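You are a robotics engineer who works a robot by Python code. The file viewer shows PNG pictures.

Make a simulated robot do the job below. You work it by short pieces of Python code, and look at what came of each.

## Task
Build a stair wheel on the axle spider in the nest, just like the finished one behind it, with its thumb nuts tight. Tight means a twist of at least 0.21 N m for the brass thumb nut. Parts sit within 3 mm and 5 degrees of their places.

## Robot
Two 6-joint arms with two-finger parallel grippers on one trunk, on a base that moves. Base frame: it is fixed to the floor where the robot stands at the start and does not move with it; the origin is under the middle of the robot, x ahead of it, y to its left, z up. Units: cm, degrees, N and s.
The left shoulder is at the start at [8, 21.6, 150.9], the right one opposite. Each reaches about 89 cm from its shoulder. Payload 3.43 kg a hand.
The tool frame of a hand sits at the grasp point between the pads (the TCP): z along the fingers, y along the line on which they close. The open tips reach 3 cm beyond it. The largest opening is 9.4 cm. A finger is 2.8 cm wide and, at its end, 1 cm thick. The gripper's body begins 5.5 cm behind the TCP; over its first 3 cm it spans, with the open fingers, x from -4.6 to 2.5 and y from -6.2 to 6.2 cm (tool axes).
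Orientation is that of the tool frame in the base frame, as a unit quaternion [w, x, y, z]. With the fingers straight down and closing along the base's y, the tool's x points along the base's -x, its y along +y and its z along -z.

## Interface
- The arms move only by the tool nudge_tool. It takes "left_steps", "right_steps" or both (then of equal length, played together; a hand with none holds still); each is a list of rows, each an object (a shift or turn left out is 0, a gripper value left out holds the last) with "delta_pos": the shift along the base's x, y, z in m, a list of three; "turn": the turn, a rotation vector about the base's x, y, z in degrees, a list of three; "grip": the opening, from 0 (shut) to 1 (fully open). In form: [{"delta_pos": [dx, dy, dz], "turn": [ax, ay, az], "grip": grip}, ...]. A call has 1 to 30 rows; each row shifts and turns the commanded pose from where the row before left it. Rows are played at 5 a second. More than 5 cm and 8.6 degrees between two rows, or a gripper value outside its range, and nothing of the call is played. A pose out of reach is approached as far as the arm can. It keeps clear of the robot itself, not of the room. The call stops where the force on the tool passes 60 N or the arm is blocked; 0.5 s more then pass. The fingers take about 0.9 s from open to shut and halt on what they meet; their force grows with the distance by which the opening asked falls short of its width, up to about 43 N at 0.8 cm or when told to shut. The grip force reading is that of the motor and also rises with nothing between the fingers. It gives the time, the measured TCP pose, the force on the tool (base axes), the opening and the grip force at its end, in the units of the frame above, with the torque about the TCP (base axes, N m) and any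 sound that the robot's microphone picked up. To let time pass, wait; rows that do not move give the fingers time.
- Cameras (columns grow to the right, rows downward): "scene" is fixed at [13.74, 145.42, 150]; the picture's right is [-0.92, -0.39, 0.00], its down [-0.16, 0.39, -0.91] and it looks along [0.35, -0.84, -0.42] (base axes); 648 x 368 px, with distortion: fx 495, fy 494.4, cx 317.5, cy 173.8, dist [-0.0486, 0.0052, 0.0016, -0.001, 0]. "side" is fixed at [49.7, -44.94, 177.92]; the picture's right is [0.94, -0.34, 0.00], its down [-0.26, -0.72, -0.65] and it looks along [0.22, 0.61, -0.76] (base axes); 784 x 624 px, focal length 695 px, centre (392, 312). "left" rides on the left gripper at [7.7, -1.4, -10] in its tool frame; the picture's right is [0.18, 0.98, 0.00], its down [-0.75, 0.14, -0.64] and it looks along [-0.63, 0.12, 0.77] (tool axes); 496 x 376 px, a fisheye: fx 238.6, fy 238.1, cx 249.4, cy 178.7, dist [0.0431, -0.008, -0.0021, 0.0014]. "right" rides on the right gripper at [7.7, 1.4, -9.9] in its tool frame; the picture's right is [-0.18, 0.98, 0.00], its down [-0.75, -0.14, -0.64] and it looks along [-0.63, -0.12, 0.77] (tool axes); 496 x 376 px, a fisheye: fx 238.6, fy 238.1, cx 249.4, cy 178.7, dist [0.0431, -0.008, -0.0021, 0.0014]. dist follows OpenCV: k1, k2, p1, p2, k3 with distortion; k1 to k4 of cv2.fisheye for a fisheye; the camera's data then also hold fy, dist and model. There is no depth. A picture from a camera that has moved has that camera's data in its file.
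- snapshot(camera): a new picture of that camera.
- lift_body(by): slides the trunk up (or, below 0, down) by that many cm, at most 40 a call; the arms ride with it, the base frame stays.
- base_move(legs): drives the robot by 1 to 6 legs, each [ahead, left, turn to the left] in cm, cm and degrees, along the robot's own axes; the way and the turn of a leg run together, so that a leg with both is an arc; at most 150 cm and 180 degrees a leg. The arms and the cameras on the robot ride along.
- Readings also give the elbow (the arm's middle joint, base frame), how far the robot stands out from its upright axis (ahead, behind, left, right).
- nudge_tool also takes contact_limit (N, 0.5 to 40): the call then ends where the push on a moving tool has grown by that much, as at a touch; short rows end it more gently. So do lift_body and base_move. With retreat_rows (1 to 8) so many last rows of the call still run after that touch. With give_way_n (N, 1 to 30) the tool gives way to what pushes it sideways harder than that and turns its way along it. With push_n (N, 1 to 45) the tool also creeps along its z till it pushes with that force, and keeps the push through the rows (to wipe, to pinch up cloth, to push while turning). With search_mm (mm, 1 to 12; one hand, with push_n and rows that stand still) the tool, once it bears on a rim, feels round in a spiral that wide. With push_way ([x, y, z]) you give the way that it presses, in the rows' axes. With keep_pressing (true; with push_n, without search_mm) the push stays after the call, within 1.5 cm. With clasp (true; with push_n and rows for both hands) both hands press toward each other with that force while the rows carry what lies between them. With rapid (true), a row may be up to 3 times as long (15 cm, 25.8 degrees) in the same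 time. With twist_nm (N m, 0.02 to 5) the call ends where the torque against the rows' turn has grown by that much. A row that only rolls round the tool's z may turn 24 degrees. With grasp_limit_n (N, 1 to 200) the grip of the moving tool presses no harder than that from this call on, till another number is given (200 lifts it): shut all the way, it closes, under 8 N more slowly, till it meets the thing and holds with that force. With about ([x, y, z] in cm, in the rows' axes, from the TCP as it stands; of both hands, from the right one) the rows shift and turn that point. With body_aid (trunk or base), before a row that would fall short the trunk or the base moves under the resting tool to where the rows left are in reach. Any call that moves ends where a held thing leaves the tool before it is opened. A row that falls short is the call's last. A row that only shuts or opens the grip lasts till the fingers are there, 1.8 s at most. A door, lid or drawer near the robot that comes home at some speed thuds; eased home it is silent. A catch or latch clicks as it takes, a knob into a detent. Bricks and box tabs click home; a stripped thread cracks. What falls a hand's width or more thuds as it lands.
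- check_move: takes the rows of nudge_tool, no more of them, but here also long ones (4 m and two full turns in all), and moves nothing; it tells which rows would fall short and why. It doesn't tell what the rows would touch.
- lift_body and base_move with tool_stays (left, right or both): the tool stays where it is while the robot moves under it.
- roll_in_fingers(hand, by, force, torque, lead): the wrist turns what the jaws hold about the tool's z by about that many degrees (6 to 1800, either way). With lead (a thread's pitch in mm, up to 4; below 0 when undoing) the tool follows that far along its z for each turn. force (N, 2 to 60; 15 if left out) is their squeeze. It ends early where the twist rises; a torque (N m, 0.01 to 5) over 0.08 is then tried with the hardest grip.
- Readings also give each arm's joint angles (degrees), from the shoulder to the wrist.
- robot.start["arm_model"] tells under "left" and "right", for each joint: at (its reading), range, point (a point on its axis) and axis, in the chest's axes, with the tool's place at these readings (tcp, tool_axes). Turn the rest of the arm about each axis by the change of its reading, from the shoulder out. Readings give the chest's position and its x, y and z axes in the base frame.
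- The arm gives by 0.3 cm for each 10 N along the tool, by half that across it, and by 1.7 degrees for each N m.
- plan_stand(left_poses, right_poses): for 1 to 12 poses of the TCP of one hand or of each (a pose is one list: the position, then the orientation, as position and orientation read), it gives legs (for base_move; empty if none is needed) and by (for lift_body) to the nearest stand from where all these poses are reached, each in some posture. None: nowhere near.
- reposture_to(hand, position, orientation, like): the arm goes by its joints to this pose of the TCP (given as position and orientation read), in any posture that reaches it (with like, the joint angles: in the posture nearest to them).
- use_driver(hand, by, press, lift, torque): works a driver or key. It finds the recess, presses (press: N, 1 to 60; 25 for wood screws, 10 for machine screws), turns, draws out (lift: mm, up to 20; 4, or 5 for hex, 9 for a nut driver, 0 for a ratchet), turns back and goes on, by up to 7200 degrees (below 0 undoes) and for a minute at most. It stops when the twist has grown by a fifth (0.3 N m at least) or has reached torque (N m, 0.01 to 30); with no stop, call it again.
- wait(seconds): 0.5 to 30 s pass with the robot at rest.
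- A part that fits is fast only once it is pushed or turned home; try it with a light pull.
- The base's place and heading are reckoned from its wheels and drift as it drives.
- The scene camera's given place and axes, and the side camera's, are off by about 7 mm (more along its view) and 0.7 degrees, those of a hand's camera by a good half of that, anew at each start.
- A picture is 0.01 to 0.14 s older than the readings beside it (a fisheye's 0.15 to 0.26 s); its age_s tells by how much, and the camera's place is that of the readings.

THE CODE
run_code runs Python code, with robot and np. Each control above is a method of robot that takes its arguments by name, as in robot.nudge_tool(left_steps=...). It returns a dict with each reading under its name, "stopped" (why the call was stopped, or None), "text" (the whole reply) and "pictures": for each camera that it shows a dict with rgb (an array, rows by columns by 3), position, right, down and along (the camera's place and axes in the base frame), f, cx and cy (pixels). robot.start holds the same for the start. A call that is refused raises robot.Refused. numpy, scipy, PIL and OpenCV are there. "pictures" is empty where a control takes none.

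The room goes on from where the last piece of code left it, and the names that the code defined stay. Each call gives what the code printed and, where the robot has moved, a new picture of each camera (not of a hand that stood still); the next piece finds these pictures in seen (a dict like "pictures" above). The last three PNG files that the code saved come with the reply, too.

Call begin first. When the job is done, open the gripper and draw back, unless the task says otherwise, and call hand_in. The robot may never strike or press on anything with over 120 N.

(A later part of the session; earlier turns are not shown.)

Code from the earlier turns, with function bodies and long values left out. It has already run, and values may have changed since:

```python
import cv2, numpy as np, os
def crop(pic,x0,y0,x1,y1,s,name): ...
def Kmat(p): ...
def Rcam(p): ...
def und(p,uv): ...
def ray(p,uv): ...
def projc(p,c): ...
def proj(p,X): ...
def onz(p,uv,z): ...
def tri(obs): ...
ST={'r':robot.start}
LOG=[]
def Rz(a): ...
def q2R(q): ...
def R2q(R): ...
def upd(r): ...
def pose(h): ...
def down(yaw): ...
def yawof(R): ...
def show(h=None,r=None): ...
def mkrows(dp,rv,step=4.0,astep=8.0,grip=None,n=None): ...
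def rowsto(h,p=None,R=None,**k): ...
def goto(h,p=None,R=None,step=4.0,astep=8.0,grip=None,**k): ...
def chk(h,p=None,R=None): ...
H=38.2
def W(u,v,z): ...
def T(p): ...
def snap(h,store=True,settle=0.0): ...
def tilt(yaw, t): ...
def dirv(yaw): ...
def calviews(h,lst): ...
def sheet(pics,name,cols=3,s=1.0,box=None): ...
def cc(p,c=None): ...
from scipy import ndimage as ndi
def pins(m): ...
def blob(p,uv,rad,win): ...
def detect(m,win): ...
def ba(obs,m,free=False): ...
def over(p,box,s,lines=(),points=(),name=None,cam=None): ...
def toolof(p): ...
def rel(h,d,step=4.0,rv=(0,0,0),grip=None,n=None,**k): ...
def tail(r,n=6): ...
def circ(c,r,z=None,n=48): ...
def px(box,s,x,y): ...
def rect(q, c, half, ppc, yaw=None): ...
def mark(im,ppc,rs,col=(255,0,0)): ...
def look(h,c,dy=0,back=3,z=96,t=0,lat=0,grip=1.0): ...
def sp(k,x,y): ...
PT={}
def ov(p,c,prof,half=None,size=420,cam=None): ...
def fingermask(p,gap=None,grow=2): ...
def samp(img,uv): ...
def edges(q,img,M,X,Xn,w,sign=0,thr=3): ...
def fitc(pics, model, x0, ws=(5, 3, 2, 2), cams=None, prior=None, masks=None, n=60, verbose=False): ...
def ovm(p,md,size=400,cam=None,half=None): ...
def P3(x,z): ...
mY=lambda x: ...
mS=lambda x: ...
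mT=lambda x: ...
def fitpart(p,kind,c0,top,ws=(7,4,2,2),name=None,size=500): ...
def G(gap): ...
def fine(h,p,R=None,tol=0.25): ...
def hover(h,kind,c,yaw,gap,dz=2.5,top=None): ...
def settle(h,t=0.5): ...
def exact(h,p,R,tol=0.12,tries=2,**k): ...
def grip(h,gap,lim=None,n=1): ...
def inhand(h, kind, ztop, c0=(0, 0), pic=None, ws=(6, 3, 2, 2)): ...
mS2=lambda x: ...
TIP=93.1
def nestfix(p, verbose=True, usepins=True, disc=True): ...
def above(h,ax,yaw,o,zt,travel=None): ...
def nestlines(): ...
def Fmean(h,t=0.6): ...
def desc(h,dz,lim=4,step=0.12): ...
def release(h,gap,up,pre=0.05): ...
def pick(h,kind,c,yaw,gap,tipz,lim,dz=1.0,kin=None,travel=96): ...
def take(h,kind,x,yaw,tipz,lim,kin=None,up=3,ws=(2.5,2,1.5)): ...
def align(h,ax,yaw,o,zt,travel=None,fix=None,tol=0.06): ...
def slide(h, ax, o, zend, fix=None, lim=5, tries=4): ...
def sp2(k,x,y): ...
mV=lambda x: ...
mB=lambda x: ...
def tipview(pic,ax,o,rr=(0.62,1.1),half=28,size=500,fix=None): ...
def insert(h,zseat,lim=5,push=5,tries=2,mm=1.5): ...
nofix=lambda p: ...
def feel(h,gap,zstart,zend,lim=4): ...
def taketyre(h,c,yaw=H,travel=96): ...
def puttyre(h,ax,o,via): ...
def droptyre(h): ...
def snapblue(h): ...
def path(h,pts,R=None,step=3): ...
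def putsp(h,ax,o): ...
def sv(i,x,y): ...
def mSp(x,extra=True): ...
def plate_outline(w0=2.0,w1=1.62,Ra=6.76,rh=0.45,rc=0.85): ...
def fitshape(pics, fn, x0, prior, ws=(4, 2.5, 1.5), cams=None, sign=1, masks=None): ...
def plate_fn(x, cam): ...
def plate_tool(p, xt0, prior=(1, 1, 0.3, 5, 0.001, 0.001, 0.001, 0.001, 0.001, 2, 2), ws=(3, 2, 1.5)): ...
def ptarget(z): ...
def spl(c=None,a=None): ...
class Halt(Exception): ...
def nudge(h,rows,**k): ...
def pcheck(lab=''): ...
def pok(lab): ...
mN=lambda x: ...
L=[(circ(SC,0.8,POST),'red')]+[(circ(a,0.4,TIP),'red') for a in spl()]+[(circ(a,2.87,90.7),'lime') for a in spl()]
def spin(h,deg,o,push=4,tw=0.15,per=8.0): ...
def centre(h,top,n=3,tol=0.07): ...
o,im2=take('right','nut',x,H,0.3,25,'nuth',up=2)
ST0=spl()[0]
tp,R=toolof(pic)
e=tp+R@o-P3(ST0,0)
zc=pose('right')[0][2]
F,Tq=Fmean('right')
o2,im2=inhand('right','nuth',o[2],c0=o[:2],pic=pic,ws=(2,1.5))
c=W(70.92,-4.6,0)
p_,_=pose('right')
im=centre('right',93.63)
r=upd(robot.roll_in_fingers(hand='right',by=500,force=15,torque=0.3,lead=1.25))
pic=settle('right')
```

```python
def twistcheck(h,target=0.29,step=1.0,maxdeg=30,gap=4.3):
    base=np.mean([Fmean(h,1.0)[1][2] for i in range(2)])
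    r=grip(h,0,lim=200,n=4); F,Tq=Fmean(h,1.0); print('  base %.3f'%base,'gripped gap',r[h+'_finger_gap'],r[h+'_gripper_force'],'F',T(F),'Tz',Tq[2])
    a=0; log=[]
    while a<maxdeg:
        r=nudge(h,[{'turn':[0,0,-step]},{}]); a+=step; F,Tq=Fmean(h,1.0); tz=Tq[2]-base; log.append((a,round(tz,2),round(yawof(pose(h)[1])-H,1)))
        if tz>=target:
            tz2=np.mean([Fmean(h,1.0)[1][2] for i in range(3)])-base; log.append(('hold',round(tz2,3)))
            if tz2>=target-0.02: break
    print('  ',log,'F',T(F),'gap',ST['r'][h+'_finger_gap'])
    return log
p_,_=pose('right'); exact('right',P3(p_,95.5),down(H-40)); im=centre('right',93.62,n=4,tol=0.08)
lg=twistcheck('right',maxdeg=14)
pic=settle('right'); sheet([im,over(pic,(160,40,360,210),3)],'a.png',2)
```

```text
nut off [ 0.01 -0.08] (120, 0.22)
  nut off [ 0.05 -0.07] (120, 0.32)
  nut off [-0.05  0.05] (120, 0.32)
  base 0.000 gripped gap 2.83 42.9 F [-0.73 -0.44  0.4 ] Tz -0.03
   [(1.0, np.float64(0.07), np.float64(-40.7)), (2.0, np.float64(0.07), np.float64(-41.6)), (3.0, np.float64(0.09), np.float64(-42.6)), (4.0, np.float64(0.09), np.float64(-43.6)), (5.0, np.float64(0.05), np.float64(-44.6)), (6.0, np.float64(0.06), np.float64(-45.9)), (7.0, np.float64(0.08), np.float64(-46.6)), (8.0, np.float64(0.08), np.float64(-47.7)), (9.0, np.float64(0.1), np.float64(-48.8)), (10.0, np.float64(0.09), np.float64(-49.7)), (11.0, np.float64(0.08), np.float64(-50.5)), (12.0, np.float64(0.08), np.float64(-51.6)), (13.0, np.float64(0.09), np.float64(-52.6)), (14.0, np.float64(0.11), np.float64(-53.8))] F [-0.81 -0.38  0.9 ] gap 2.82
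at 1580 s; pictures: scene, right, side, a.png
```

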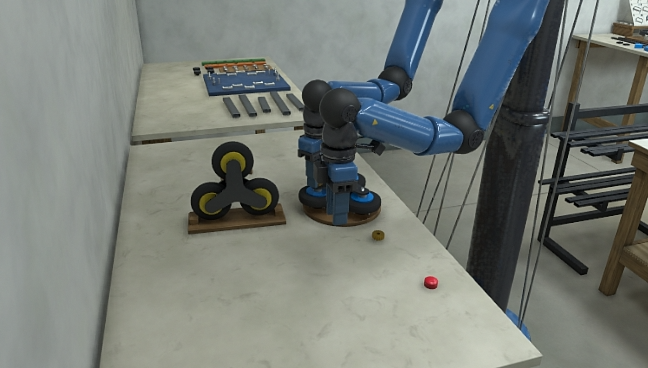

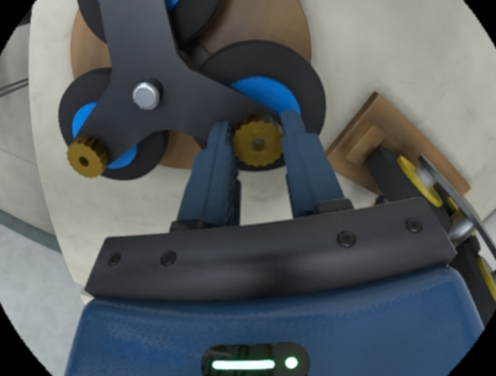

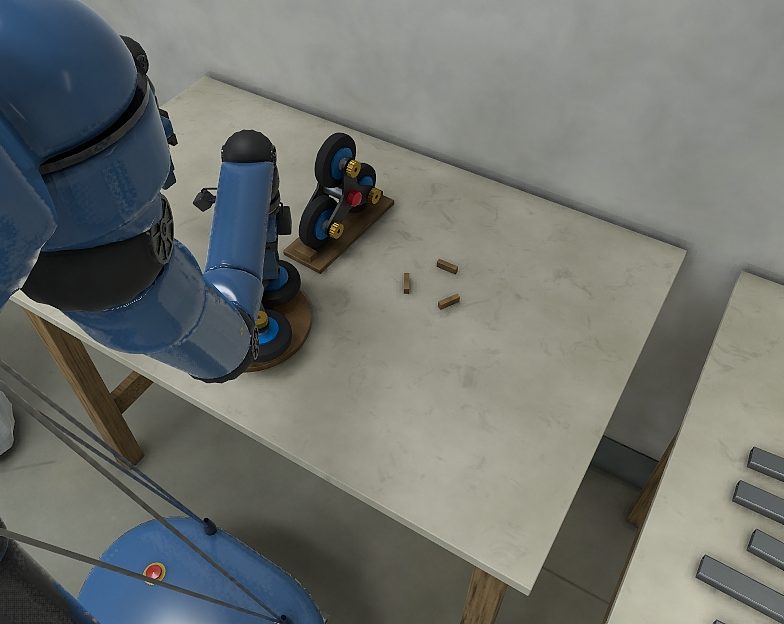

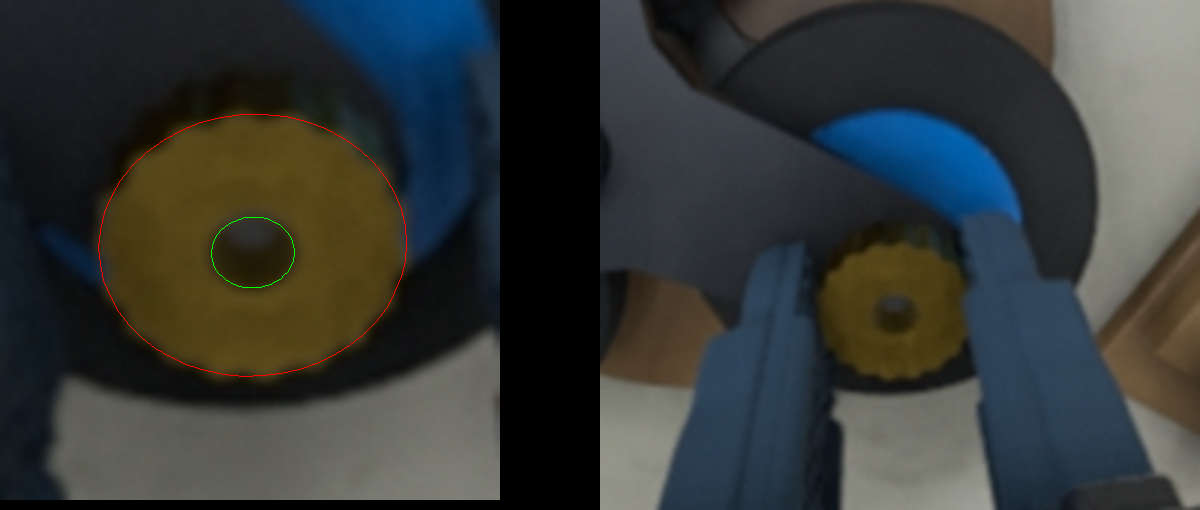

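```python
def knurl(pic,top=93.62):
    tp,R=toolof(pic); x,e,_=fitpart(pic,'nuth',tp,top,ws=(4,2,1.5)); q=cc(pic); yaw=yawof(R)
    a=np.radians(np.arange(0,360,1.0)); img=pic['rgb'].astype(float); yv=img[...,0]+img[...,1]-2*img[...,2]
    X=x+1.47*np.c_[np.cos(a),np.sin(a),0*a]; uv=proj(q,X); v=ndi.map_coordinates(yv,[uv[:,1],uv[:,0]],order=3)
    v=v-ndi.gaussian_filter1d(v,10,mode='wrap'); rel_=(np.degrees(a)-yaw+180)%360-180
    w=(np.abs(rel_)<50)|(np.abs(rel_)>130)
    sp_={n:np.sum(v*w*np.exp(-1j*n*a)) for n in (16,18,20,22,24)}
    return sp_,yaw
sp_,yw_=knurl(pic); print({k:round(abs(v)) for k,v in sp_.items()}); NK=max(sp_,key=lambda k:abs(sp_[k]))
def kphase(pic): s_,y_=knurl(pic); return np.degrees(-np.angle(s_[NK]))/NK
print('N',NK,'phase',kphase(pic),'yaw',yw_-H)
for i in range(12):
    r=nudge('right',[{'turn':[0,0,-2]}]*2+[{}]); F,Tq=Fmean('right',1.0); pic=snap('right',store=False)
    print(round(yawof(pose('right')[1])-H,1),'Tz',Tq[2],'knurl %.1f'%kphase(pic),'F',T(F),'gap',ST['r']['right_finger_gap'])
    if Tq[2]>0.27: break
```

```text
{16: 484, 18: 1001, 20: 622, 22: 75, 24: 79}
N 18 phase 9.51236015312415 yaw -53.78809784610617
-57.5 Tz 0.11 knurl 5.7 F [ 3.42 -1.8   1.3 ] gap 2.82
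-61.7 Tz 0.11 knurl 1.8 F [-0.39 -1.47  1.2 ] gap 2.82
-65.5 Tz 0.12 knurl -2.1 F [-1.52  0.18 -0.1 ] gap 2.82
-69.5 Tz 0.08 knurl -6.0 F [-1.5  -2.39  0.5 ] gap 2.82
-73.7 Tz 0.11 knurl -9.6 F [-2.41 -1.92 -0.8 ] gap 2.82
-77.6 Tz 0.15 knurl 6.8 F [-0.77 -1.94  0.4 ] gap 2.82
-81.6 Tz 0.13 knurl 2.8 F [-0.9  -0.82  0.2 ] gap 2.82
-85.6 Tz 0.1 knurl -0.7 F [-1.56 -1.82  0.2 ] gap 2.82
-89.6 Tz 0.13 knurl -4.9 F [-2.05 -3.09  0.4 ] gap 2.82
-93.7 Tz 0.14 knurl -8.9 F [-1.91  0.48  0.  ] gap 2.82
-97.9 Tz 0.11 knurl 7.3 F [-1.82  0.92  0.3 ] gap 2.83
-101.4 Tz 0.17 knurl 4.0 F [-3.88  0.25 -0.3 ] gap 2.83
at 1601 s; pictures: scene, right, side
```

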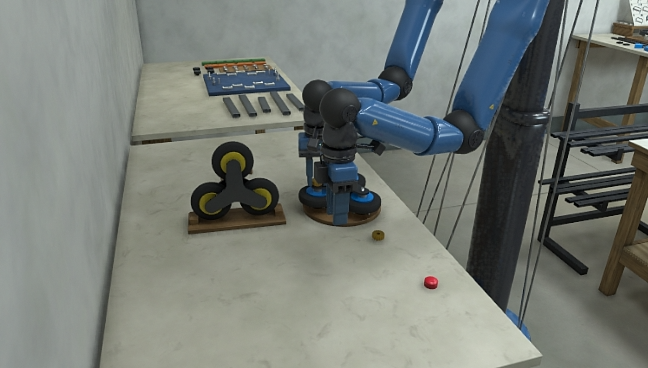

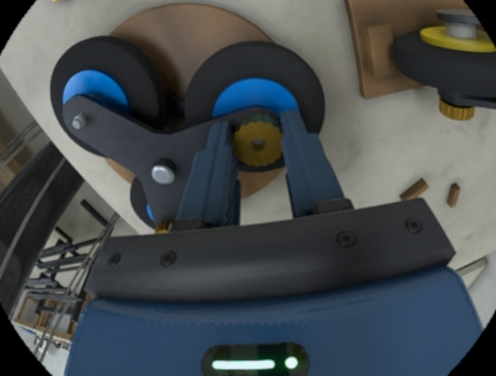

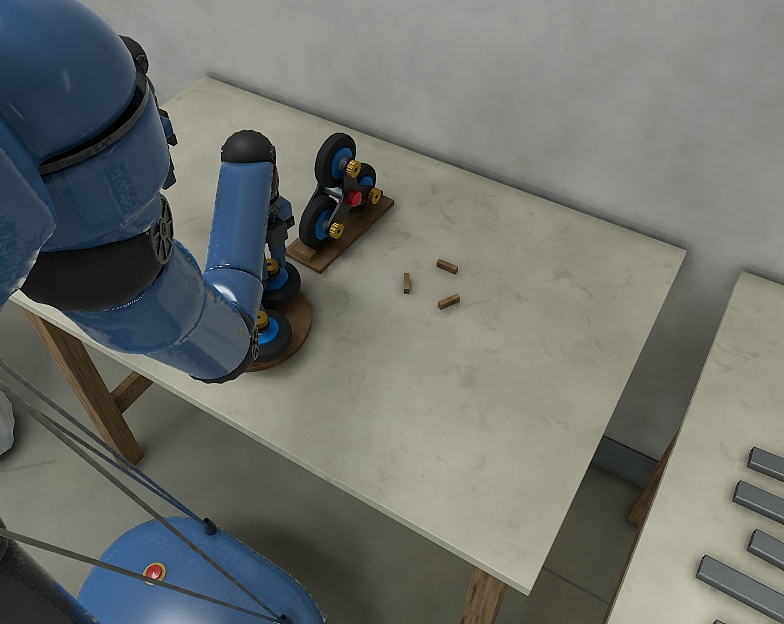

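```python
def tighten(h,top=93.62,y0=70,y1=-100,target=0.29,step=10,z=95.5,strokes=3):
    for s_ in range(strokes):
        grip(h,4.4,n=2); settle(h); p_,R_=pose(h); cur=(yawof(R_)-H+180)%360-180
        if abs(cur-y0)>100: goto(h,P3(p_,z),down(H+(cur+y0)/2))
        exact(h,P3(p_,z),down(H+y0)); centre(h,top,n=4,tol=0.09)
        base=np.mean([Fmean(h,1.0)[1][2] for i in range(3)])
        r=grip(h,0,lim=200,n=4); pic=settle(h); k0=kphase(pic); y_0=yawof(pose(h)[1]); a=0; log=[]
        while a+step<=y0-y1:
            r=nudge(h,[{'turn':[0,0,-step/4]}]*4+[{}],twist_nm=0.4); a+=step; F,Tq=Fmean(h,1.0); tz=Tq[2]-base
            pic=snap(h,store=False); dy=(yawof(pose(h)[1])-y_0+180)%360-180; slip=(kphase(pic)-k0-dy+10)%20-10
            log.append('%d:%.2f(%.0f)'%(a,tz,slip))
            if tz>=target-0.02 or r['stopped']:
                t2=np.mean([Fmean(h,1.0)[1][2] for i in range(4)])-base; log.append('hold %.3f'%t2)
                if t2>=target-0.01 or r['stopped']:
                    print(' base %.3f'%base,' '.join(log),'F',T(F),r['stopped']); return t2
        print(' base %.3f'%base,' '.join(log),'F',T(F))
    return None
t0=tighten('right',strokes=2)
```

```text
nut off [-0.1   0.25] (120, 0.24)
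  nut off [-0.02  0.04] (120, 0.26)
 base -0.007 10:0.13(8) 20:0.17(-2) 30:0.18(2) 40:0.22(3) 50:0.04(4) hold 0.117 F [ 2.6  -1.54  0.2 ] stopped in row 5 (right hand): the torque grew by the amount asked; the commanded pose is now the measured one
at 1633 s; pictures: scene, right, side
```

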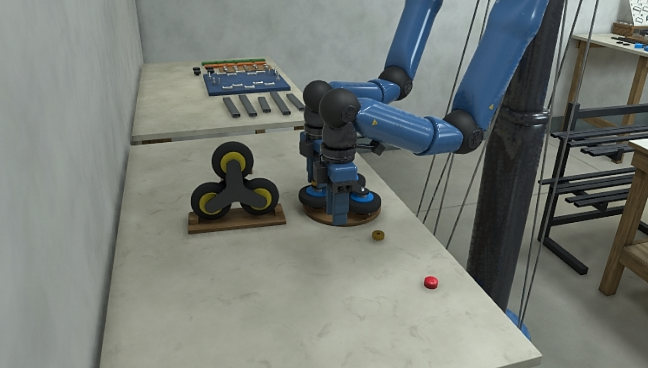

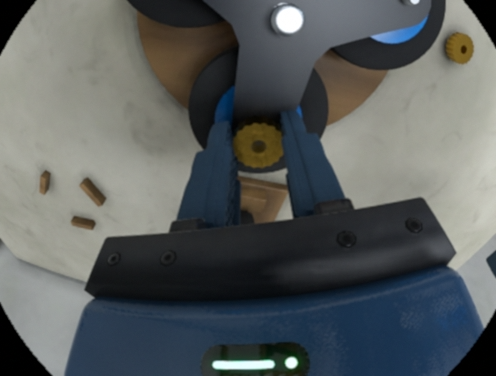

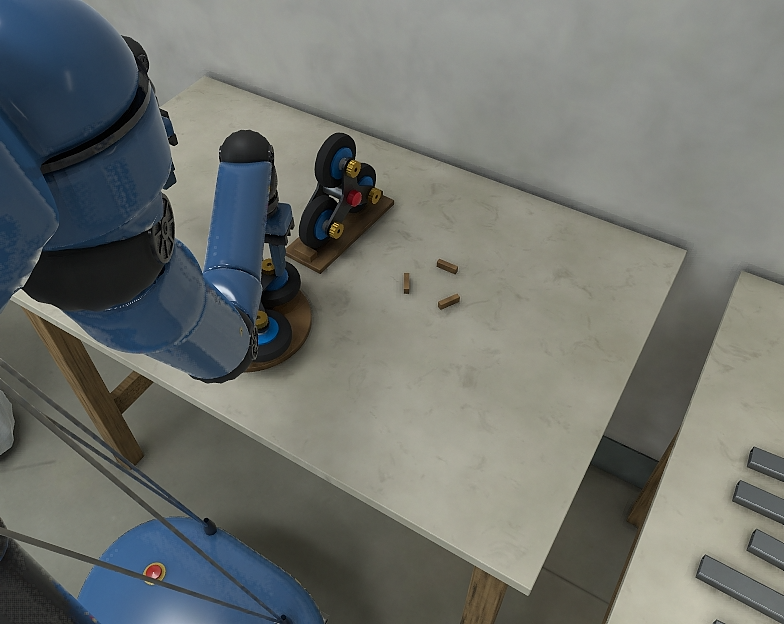

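```python
print([l for t in LOG[-40:] for l in t.split('\n') if l.startswith('heard')])
def probe(h,steps=12,step=0.25,lim=0.33):
    out=[]
    for i in range(steps):
        r=nudge(h,[{'turn':[0,0,-step]},{}]); F,Tq=Fmean(h,1.0); pic=snap(h,store=False)
        print('  %.2f'%((i+1)*step),'yaw %.1f'%(yawof(pose(h)[1])-H),'Tz',r[h+'_torque'][2],Tq[2],'knurl %.1f'%kphase(pic),'F',T(F),'gap',ST['r'][h+'_finger_gap'],ST['r'][h+'_gripper_force']); out.append(Tq[2])
        if Tq[2]>lim: break
    return out
probe('right');
```

```text
[]
  0.25 yaw 21.5 Tz 0.15 0.15 knurl -1.6 F [ 2.42 -1.78  1.2 ] gap 2.83 42.0
  0.50 yaw 21.3 Tz 0.26 0.15 knurl -1.9 F [ 2.48 -1.7   1.7 ] gap 2.83 43.1
  0.75 yaw 21.0 Tz 0.19 0.16 knurl -2.1 F [ 2.07 -0.61  1.1 ] gap 2.83 42.9
  1.00 yaw 20.7 Tz 0.26 0.17 knurl -2.6 F [ 2.6 -0.9  1.3] gap 2.83 42.8
  1.25 yaw 20.6 Tz 0.2 0.17 knurl -3.0 F [ 2.06 -1.75  1.3 ] gap 2.8 42.7
  1.50 yaw 20.4 Tz 0.2 0.22 knurl -3.3 F [ 2.68 -0.96  0.4 ] gap 2.8 42.6
  1.75 yaw 20.1 Tz 0.28 0.16 knurl -3.6 F [ 2.61 -0.4   0.5 ] gap 2.8 43.1
  2.00 yaw 19.8 Tz 0.18 0.2 knurl -3.9 F [-1.23 -1.07 -1.2 ] gap 2.8 43.0
  2.25 yaw 19.5 Tz 0.19 0.17 knurl -4.4 F [-1.92 -1.8   0.5 ] gap 2.8 42.6
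  2.50 yaw 19.4 Tz 0.22 0.2 knurl -4.3 F [-1.94 -1.02  0.1 ] gap 2.8 42.9
  2.75 yaw 19.2 Tz 0.24 0.15 knurl -4.5 F [-1.31  0.27 -0.1 ] gap 2.8 42.5
  3.00 yaw 18.7 Tz 0.21 0.16 knurl -4.8 F [ 1.3  -0.77  0.  ] gap 2.8 42.3
at 1651 s; pictures: scene, side
```

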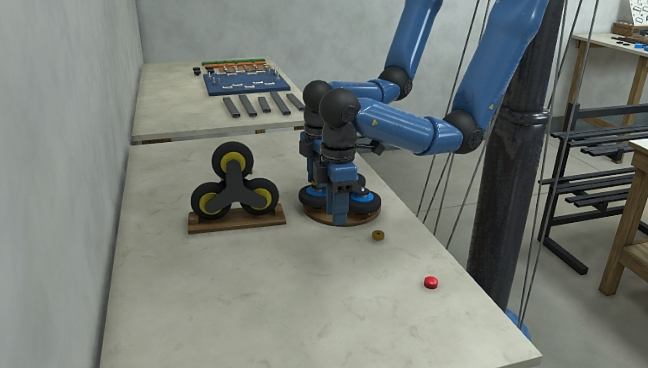

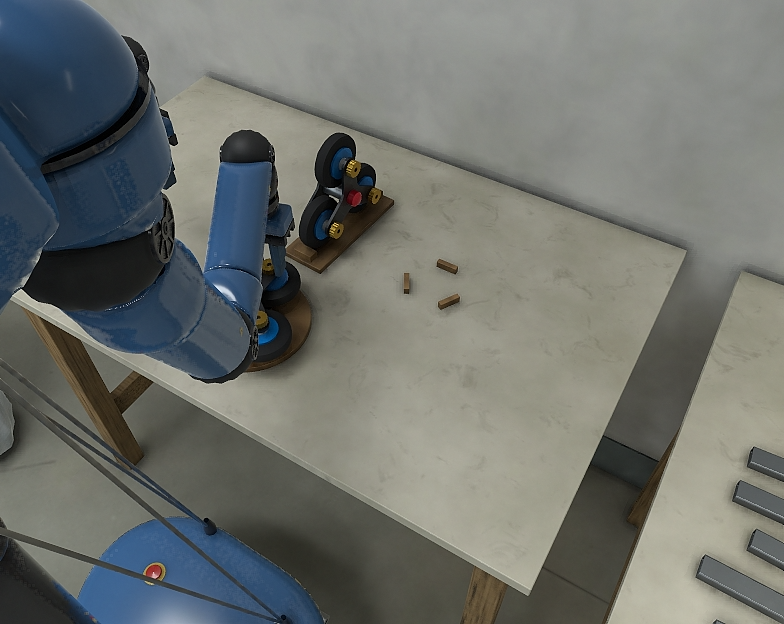

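```python
def ramp(h,maxdeg,target=0.30,step=8):
    a=0; A=[];Tm=[];Tr=[]; pic=snap(h,store=False); k0=kphase(pic); y_0=yawof(pose(h)[1]); log=[]
    while a+step<=maxdeg:
        r=nudge(h,[{'turn':[0,0,-step/4]}]*4); a+=step; t1=r[h+'_torque'][2]; F,Tq=Fmean(h,0.5)
        pic=snap(h,store=False); dy=(yawof(pose(h)[1])-y_0+180)%360-180; slip=(kphase(pic)-k0-dy+10)%20-10
        A.append(a);Tm.append(t1);Tr.append(Tq[2]); log.append('%d: %.2f %.2f (%.0f)'%(a,t1,Tq[2],slip))
        if len(A)>=3 and np.median(Tm[-3:]+Tr[-3:])>=target-0.01: break
        if min(t1,Tq[2])>target+0.06: break
    print(' | '.join(log),'F',T(F)); return float(np.median(Tm[-3:]+Tr[-3:])),a
print(ramp('right',128))
```

```text
8: 0.40 0.26 (6) | 16: 0.27 0.20 (-7) | 24: 0.15 0.10 (1) | 32: 0.36 0.21 (8) | 40: 0.52 0.29 (-6) | 48: 0.24 0.19 (2) | 56: 0.14 0.08 (9) | 64: 0.37 0.29 (-3) | 72: 0.49 0.30 (4) F [ 3.22 -0.11  0.  ]
(0.295, 72)
at 1666 s; pictures: scene, right, side
```

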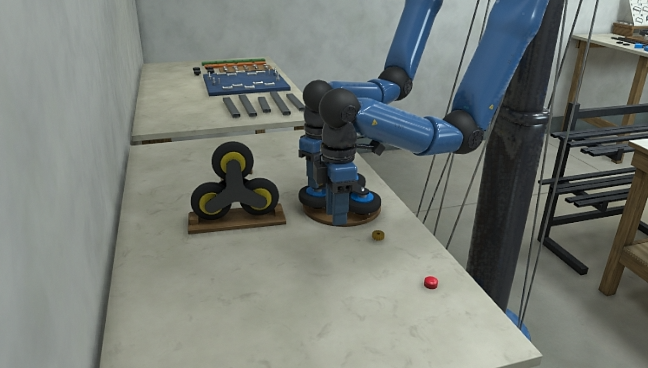

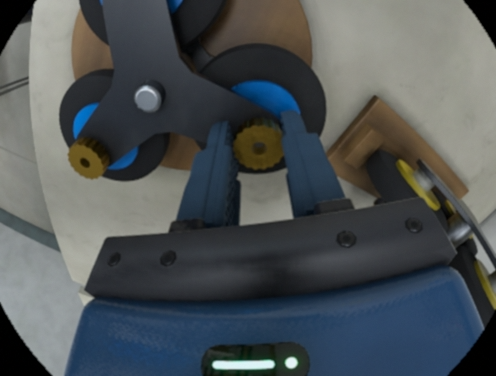

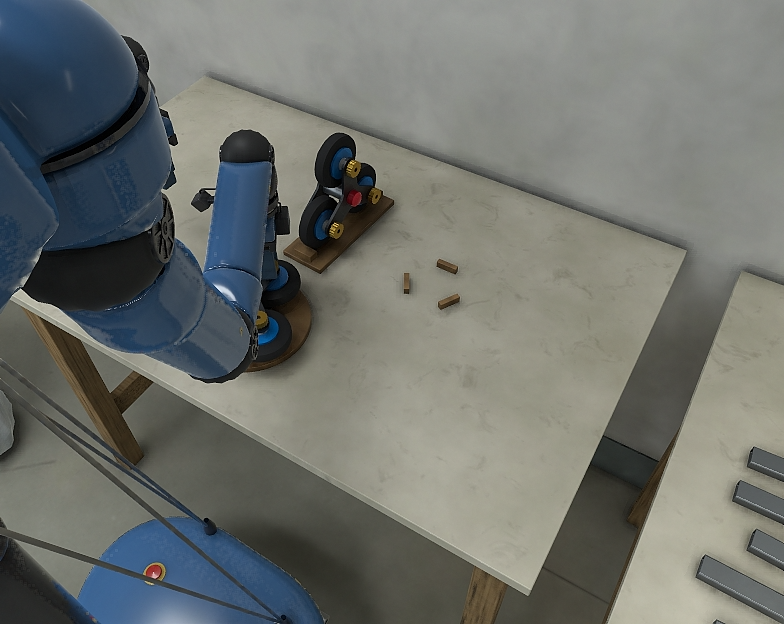

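```python
nudge('right',[{'turn':[0,0,0.5]},{}]); grip('right',4.5,n=2); rel('right',[0,0,3],step=0.5)
def test(h,c,yaw0,top=93.62,z=95.5,n=8,step=2.0,lim=0.36):
    goto(h,P3(c,98.5),down(H+yaw0),grip=G(4.5)); exact(h,P3(c,96.9),down(H+yaw0),step=0.5)
    goto(h,P3(c,z),step=0.2,contact_limit=3); centre(h,top,n=4,tol=0.09)
    grip(h,0,lim=200,n=4); pic=settle(h); k0=kphase(pic); y_0=yawof(pose(h)[1]); print('  gripped',ST['r'][h+'_finger_gap'],T(ST['r'][h+'_wrist_force']),ST['r'][h+'_torque'])
    return more(h,n,step,lim,k0,y_0)
def more(h,n,step,lim,k0=None,y_0=None):
    if k0 is None: pic=settle(h); k0=kphase(pic); y_0=yawof(pose(h)[1])
    kk=k0; turned=0
    for i in range(n):
        r=nudge(h,[{'turn':[0,0,-step]}]); t1=r[h+'_torque'][2]; F,Tq=Fmean(h,0.5); pic=snap(h,store=False); k=kphase(pic); turned-=(k-kk+10)%20-10; kk=k
        print('  hand %.1f nut %.1f  Tz %.2f then %.2f'%(-((yawof(pose(h)[1])-y_0+180)%360-180),turned,t1,Tq[2]),'gap',ST['r'][h+'_finger_gap'])
        if t1>lim and Tq[2]>0.24: return True
    return False
print(test('right',W(60.7,-10.5,0),20))
```

```text
nut off [0.15 0.05] (120, 0.24)
  nut off [ 0.04 -0.03] (120, 0.29)
  gripped 2.86 [ 0.65 -1.28  2.3 ] [-0.01, -0.02, 0.01]
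  hand 1.4 nut 1.4  Tz 0.41 then 0.17 gap 2.86
  hand 3.6 nut 3.7  Tz 0.31 then 0.20 gap 2.86
  hand 5.2 nut 5.1  Tz 0.37 then 0.20 gap 2.86
  hand 7.6 nut 7.5  Tz 0.39 then 0.21 gap 2.86
  hand 9.6 nut 9.5  Tz 0.35 then 0.23 gap 2.86
  hand 11.3 nut 11.5  Tz 0.40 then 0.23 gap 2.86
  hand 13.4 nut 13.5  Tz 0.36 then 0.17 gap 2.86
  hand 15.5 nut 15.3  Tz 0.38 then 0.23 gap 2.86
False
at 1688 s; pictures: scene, right, side
```

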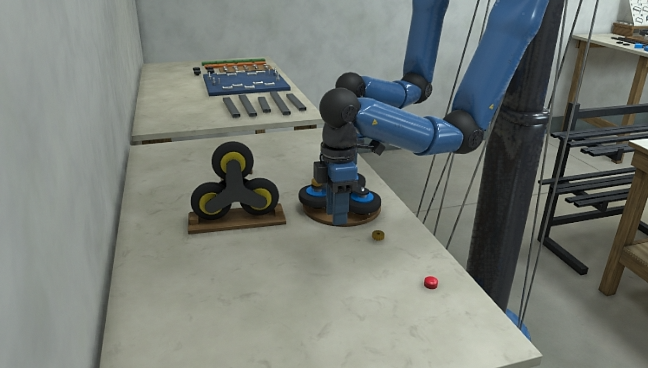

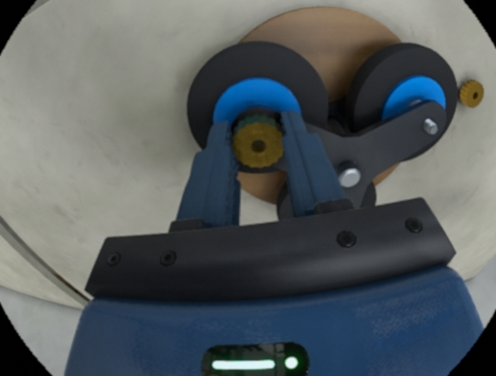

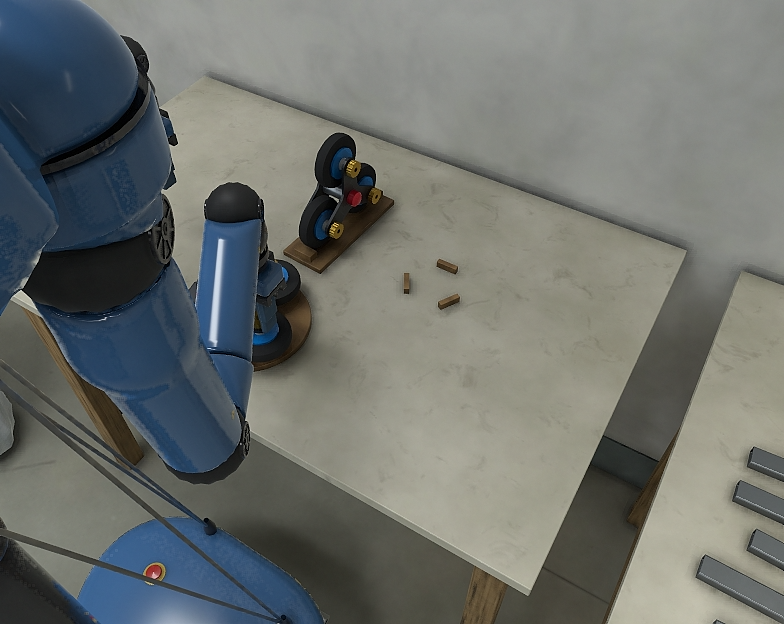

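```python
def decay(h,step=2.0,n=14):
    r=nudge(h,[{'turn':[0,0,-step]}]); out=[r[h+'_torque'][2]]; ks=[]
    for i in range(n):
        F,Tq=Fmean(h,0.5 if i<6 else 1.0); out.append(Tq[2]); ks.append(round(kphase(snap(h,store=False)),1))
    print('Tz',[float(v) for v in out]); print('knurl',[float(v) for v in ks])
decay('right')
```

```text
Tz [0.36, 0.27, 0.19, 0.12, 0.14, 0.14, 0.1, 0.13, 0.16, 0.11, 0.09, 0.14, 0.12, 0.12, 0.1]
knurl [-4.0, -4.1, -4.3, -4.3, -4.3, -4.4, -4.4, -4.3, -4.3, -4.3, -4.3, -4.2, -4.3, -4.2]
at 1700 s; pictures: scene, side
```

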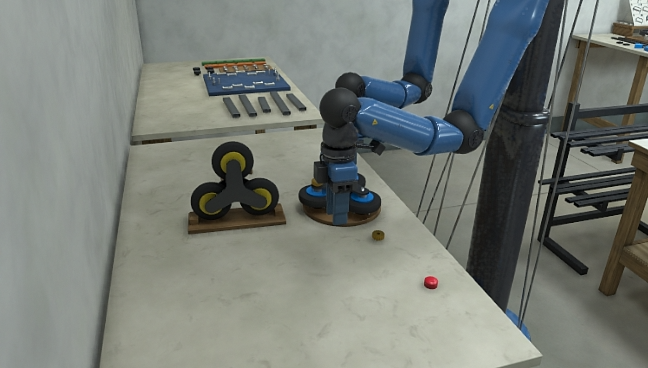

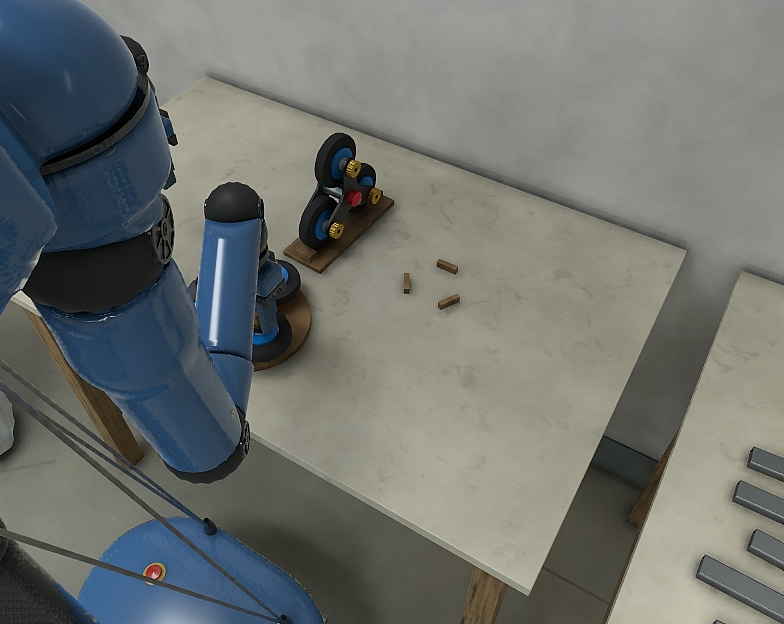

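```python
def more2(h,n,step=3.0,lim=0.46):
    pic=settle(h); kk=kphase(pic); y_0=yawof(pose(h)[1]); turned=0; ts=[]; slipn=0
    for i in range(n):
        t0=ST['r']['clock']; r=nudge(h,[{'turn':[0,0,-step/2]}]*2); t1=r[h+'_torque'][2]; dt=r['clock']-t0; F,Tq=Fmean(h,0.5); pic=snap(h,store=False); k=kphase(pic); dk=-((k-kk+10)%20-10); turned+=dk; kk=k
        print('  hand %.1f nut %.1f  Tz %.2f then %.2f'%(-((yawof(pose(h)[1])-y_0+180)%360-180),turned,t1,Tq[2]),'gap',ST['r'][h+'_finger_gap'],'dt %.1f'%dt); ts.append(t1)
        if len(ts)>=2 and np.mean(ts[-2:])>lim: return True
    return False
print(more2('right',16))
```

```text
hand 2.9 nut 1.1  Tz 0.37 then 0.23 gap 2.87 dt 0.7
  hand 5.6 nut 2.2  Tz 0.30 then 0.23 gap 2.87 dt 0.6
  hand 8.5 nut 2.6  Tz 0.30 then 0.17 gap 2.87 dt 0.6
  hand 11.8 nut 3.3  Tz 0.25 then 0.15 gap 2.88 dt 0.7
  hand 15.0 nut 3.5  Tz 0.17 then 0.14 gap 2.87 dt 0.7
  hand 18.1 nut 3.6  Tz 0.10 then 0.04 gap 2.82 dt 0.6
  hand 20.9 nut 3.8  Tz 0.15 then 0.11 gap 2.8 dt 0.7
  hand 23.7 nut 4.6  Tz 0.36 then 0.20 gap 2.79 dt 0.7
  hand 26.7 nut 6.3  Tz 0.42 then 0.24 gap 2.8 dt 0.7
  hand 29.6 nut 8.1  Tz 0.49 then 0.23 gap 2.8 dt 0.6
  hand 32.7 nut 10.8  Tz 0.50 then 0.24 gap 2.8 dt 0.6
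True
at 1713 s; pictures: scene, right, side
```

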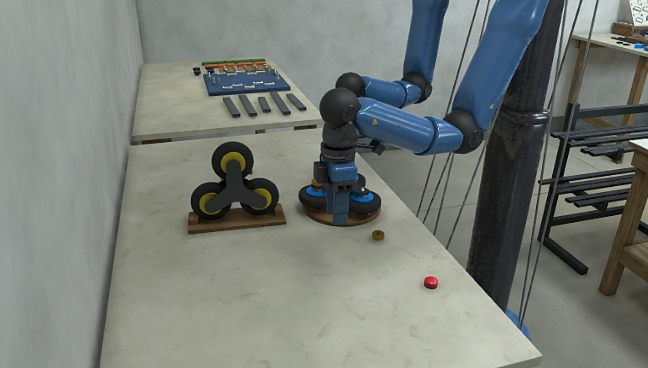

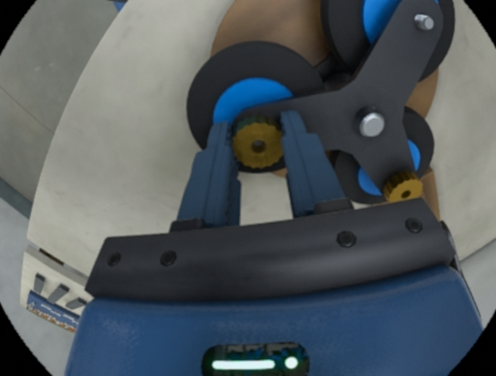

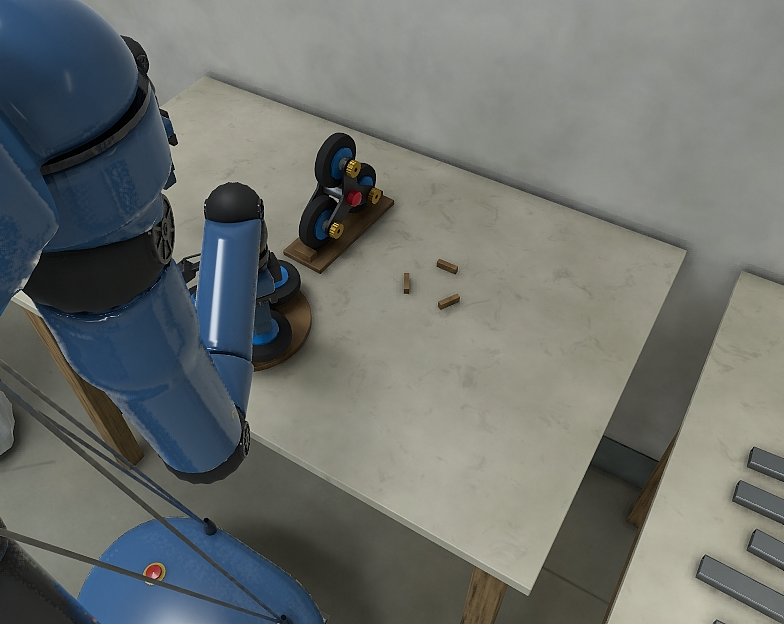

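```python
print('start',[Fmean('right',1.0)[1][2] for i in range(4)],kphase(snap('right',store=False)))
for i in range(4):
    r=rel('left',[0,0,-1 if i%2==0 else 1],n=12); print(r['clock'],r['right_torque'],round(kphase(snap('right',store=False)),2))
print('end',[Fmean('right',1.0)[1][2] for i in range(3)])
```

```text
start [np.float64(0.15), np.float64(0.08), np.float64(0.15), np.float64(0.14)] 4.697295596741568
1719.7 [0.02, -0.05, 0.17] 4.64
1722.5 [0.01, -0.01, 0.15] 4.61
1725.1 [0.0, -0.02, 0.11] 4.38
1727.6 [0.01, -0.02, 0.11] 4.33
end [np.float64(0.12), np.float64(0.14), np.float64(0.14)]
at 1731 s; pictures: scene, side
```

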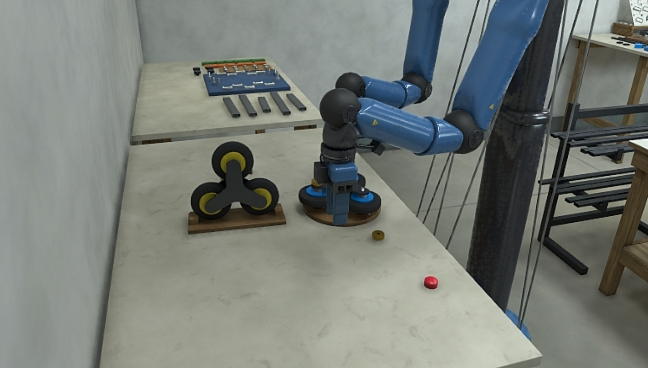

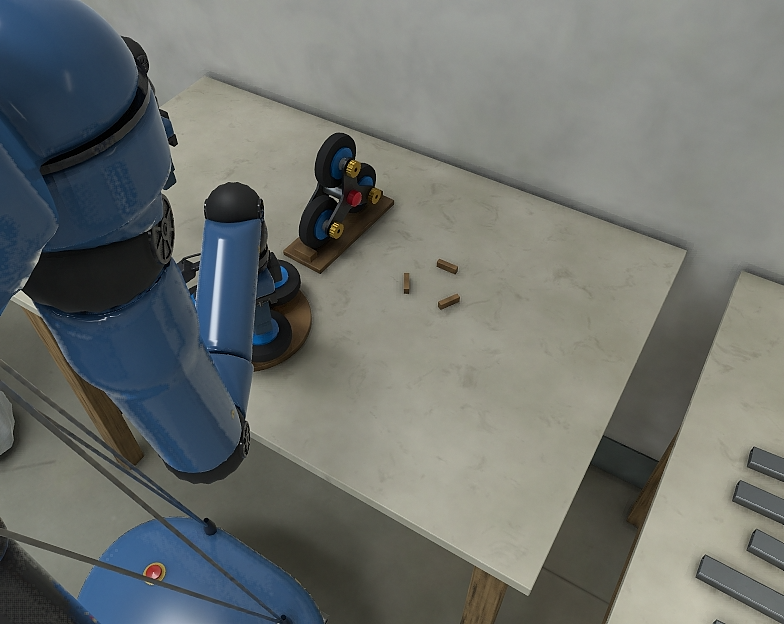

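```python
grip('right',4.5,n=2); rel('right',[0,0,3],step=0.5)
goto('right',W(62,-32,98.5),down(H))
r=upd(robot.lift_body(by=4.5)); tail(r)
goto('left',W(62,18,99),down(H))
x,im1=pick('left','nut',PT['nutL'],H,4.6,0.3,18,travel=96)
o,im2=take('left','nut',x,H,0.3,25,'nuth',up=2)
rel('left',[0,0,7.8],step=0.6)
ST1=spl()[1]+W(0.03,0,0)
print(chk('left',P3(ST1,98),down(H+120))[:200])
goto('left',P3(ST1,98),down(H),step=1)
goto('left',P3(ST1,98),down(H+60))
pic,tgt=above('left',ST1,H+120,o,TIP+o[2]+1.31+0.35); show('left')
o2,im3=inhand('left','nuth',o[2],c0=o[:2],pic=pic,ws=(2,1.5))
im4=over(pic,(80,20,400,230),3,L)
sheet([im1,im2,im3],'a.png',3); sheet([im4],'b.png')
```

```text
part [60.48 12.62 86.31] (114, 0.37) tool [60.48 12.66 90.07] off(tool) [ 0.   -0.04  3.76]
in hand [0.08 0.02 2.02] (96, 0.22) gap 2.89 gf 22.6
every row is in reach
left p [46.85 38.46 96.71] yaw 158.1 zax [-0.01 -0.   -1.  ] F [0.4, -0.5, 0.5] T [-0.03, -0.01, 0.0] gap 2.89 gf 22.8 J [-21.7, -4.6, 0.0, 107.7, 0.0, -103.4, 141.7]
  stopped: None | t 1759.7 chest [22.74, 7.41, 150.0]
in hand [ 0.07 -0.01  2.02] (95, 0.21) gap 2.89 gf 22.8
at 1760 s; pictures: scene, right, left, side, a.png, b.png
```

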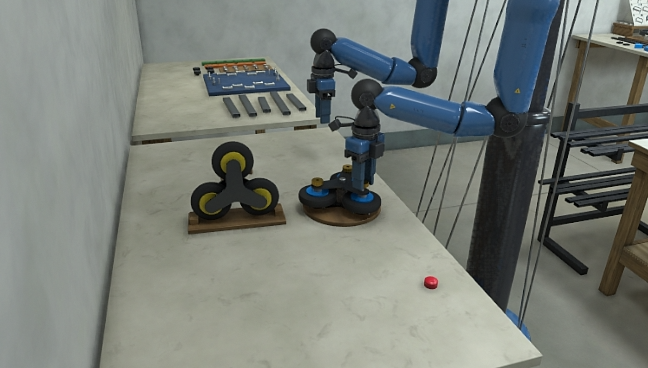

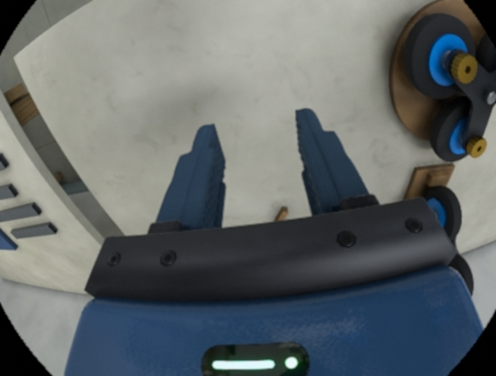

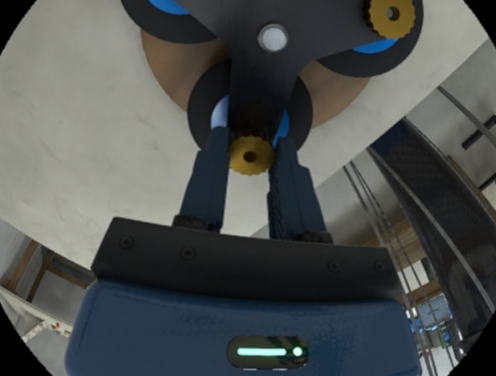

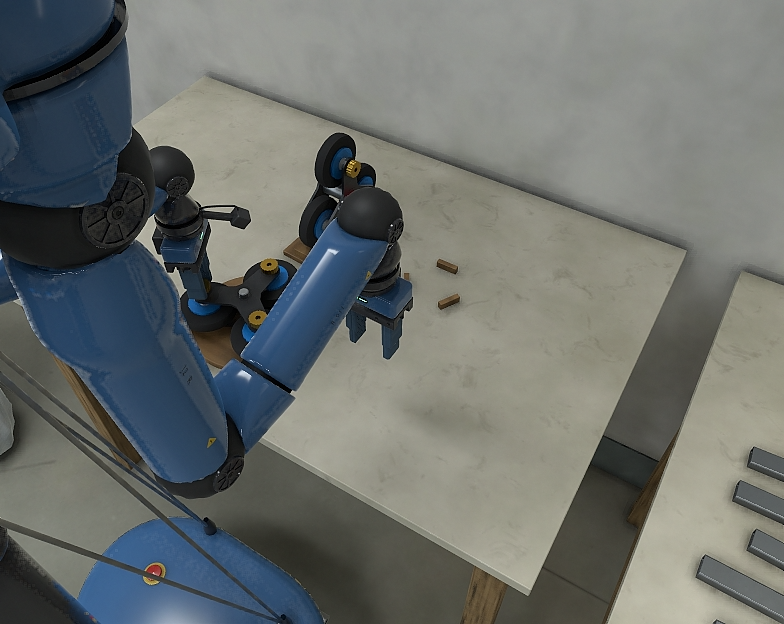

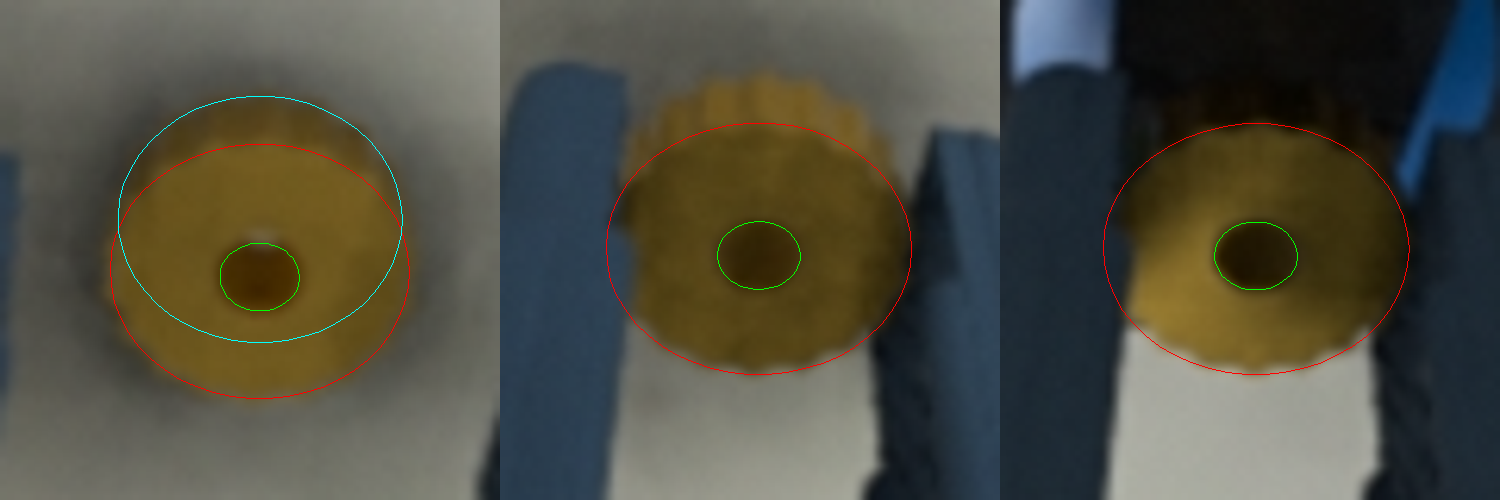

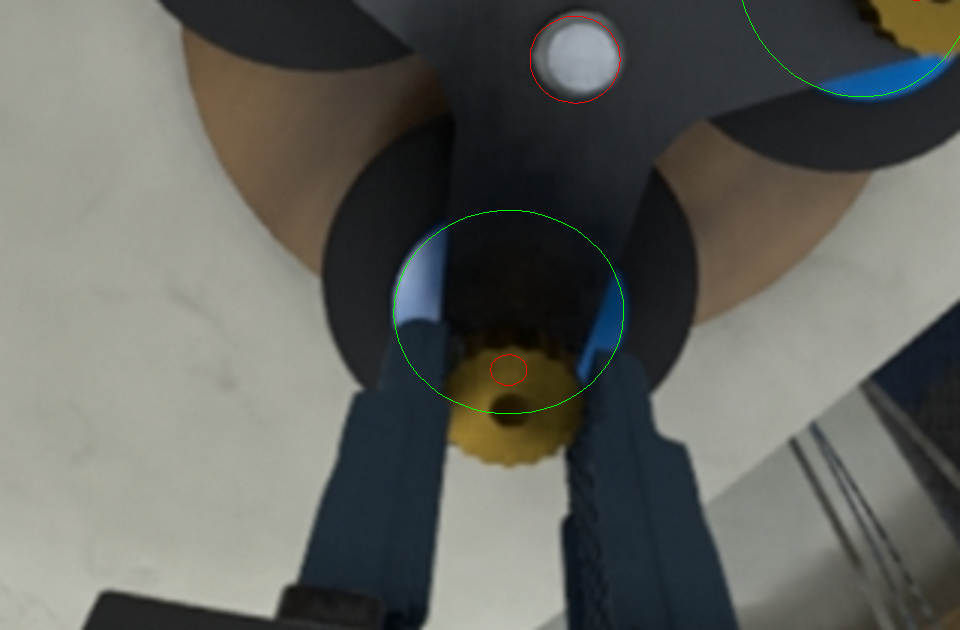

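```python
import inspect
show('left'); show('right'); print(o, ST1)
```

```text
left p [46.85 38.46 96.71] yaw 158.1 zax [-0.01 -0.   -1.  ] F [0.4, -0.5, 0.5] T [-0.03, -0.01, 0.0] gap 2.89 gf 22.8 J [-21.7, -4.6, 0.0, 107.7, 0.0, -103.4, 141.7]
  stopped: None | t 1759.7 chest [22.74, 7.41, 150.0]
right p [ 68.46  13.34 103.09] yaw 38.2 zax [-0. -0. -1.] F [0.2, 0.1, 0.0] T [0.01, 0.01, 0.04] gap 4.54 gf 0.2 J [3.7, -3.9, 0.0, 118.4, -0.1, -114.7, -3.6]
  stopped: None | t 1759.7 chest [22.74, 7.41, 150.0]
[0.08 0.02 2.02] [46.92 38.47  0.  ]
at 1760 s; pictures: none, as the robot has not moved
```

```python
h='left'
pic=settle(h); tp,R=toolof(pic); e=tp+R@o-P3(ST1,0); print(T(e)[:2], T(tp))
e[2]=0
if np.linalg.norm(e)>0.04: rel(h,-e)
pic=settle(h); tp,R=toolof(pic); e=tp+R@o-P3(ST1,0); print(T(e)[:2], T(tp))
st=desc(h,1.0,lim=3,step=0.04); pic=settle(h); tp,R=toolof(pic); print(st,T(tp),'nut bottom',tp[2]-3.33)
```

```text
[-0.01 -0.1 ] [60.64  1.2  96.81]
[-0.11  0.05] [60.54  1.35 96.59]
  desc -> [60.57  1.39 96.28] stopped F(uvz) [-1.56 -3.6   0.  ] T [-0.01 -0.01 -0.03]
True [60.68  1.15 96.25] nut bottom 92.91895827995802
at 1766 s; pictures: scene, left, side
```

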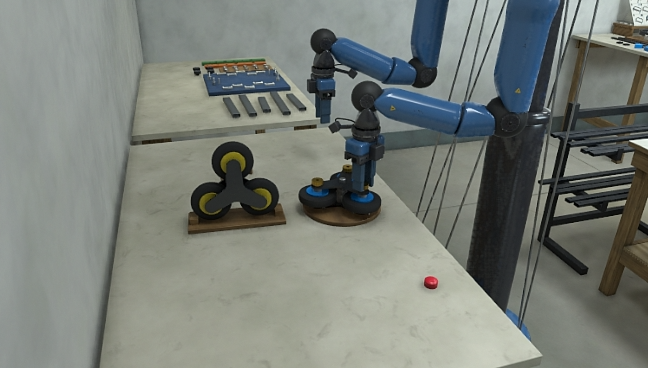

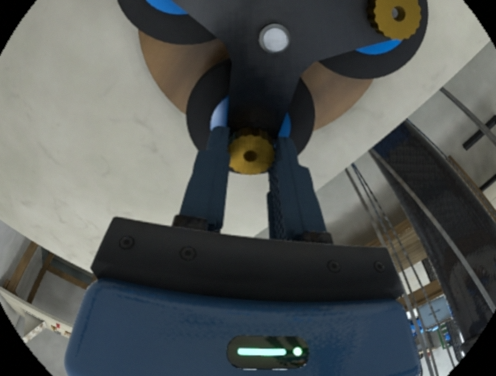

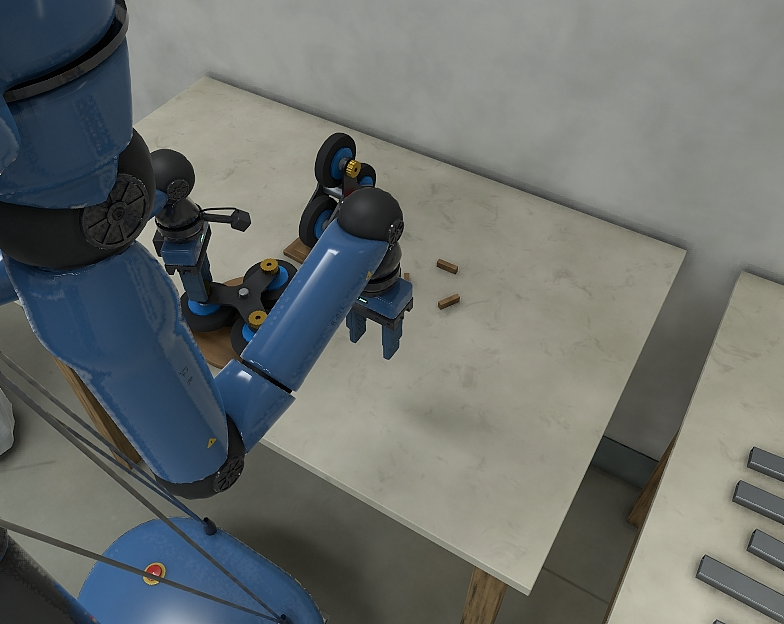

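```python
for i in range(2):
    F,Tq=Fmean(h,1.0); print(T(F),Tq,T(pose(h)[0]))
pic=settle(h); tp,R=toolof(pic); print(T(tp),R[:,2], T(tp+R@o-P3(ST1,0)))
st=desc(h,0.4,lim=3,step=0.04); pic=settle(h); tp,R=toolof(pic); print(st,T(tp),'nut bottom',tp[2]-3.33)
F,Tq=Fmean(h,1.0); print(T(F),Tq,T(pose(h)[0]))
```

```text
[-1.68 -3.26  0.2 ] [ 0.06 -0.05 -0.01] [60.57  1.39 96.28]
[-1.06 -3.62  0.2 ] [ 0.02 -0.07 -0.02] [60.57  1.39 96.28]
[60.68  1.16 96.25] [-0.01 -0.   -1.  ] [ 0.04 -0.13 94.23]
  desc -> [60.56  1.38 96.28] stopped F(uvz) [-0.39 -0.33  1.  ] T [ 0.11 -0.07 -0.03]
True [60.67  1.15 96.26] nut bottom 92.9267007463235
[-0.24  0.19  1.4 ] [ 0.13  0.02 -0.07] [60.56  1.38 96.28]
at 1772 s; pictures: scene, side
```

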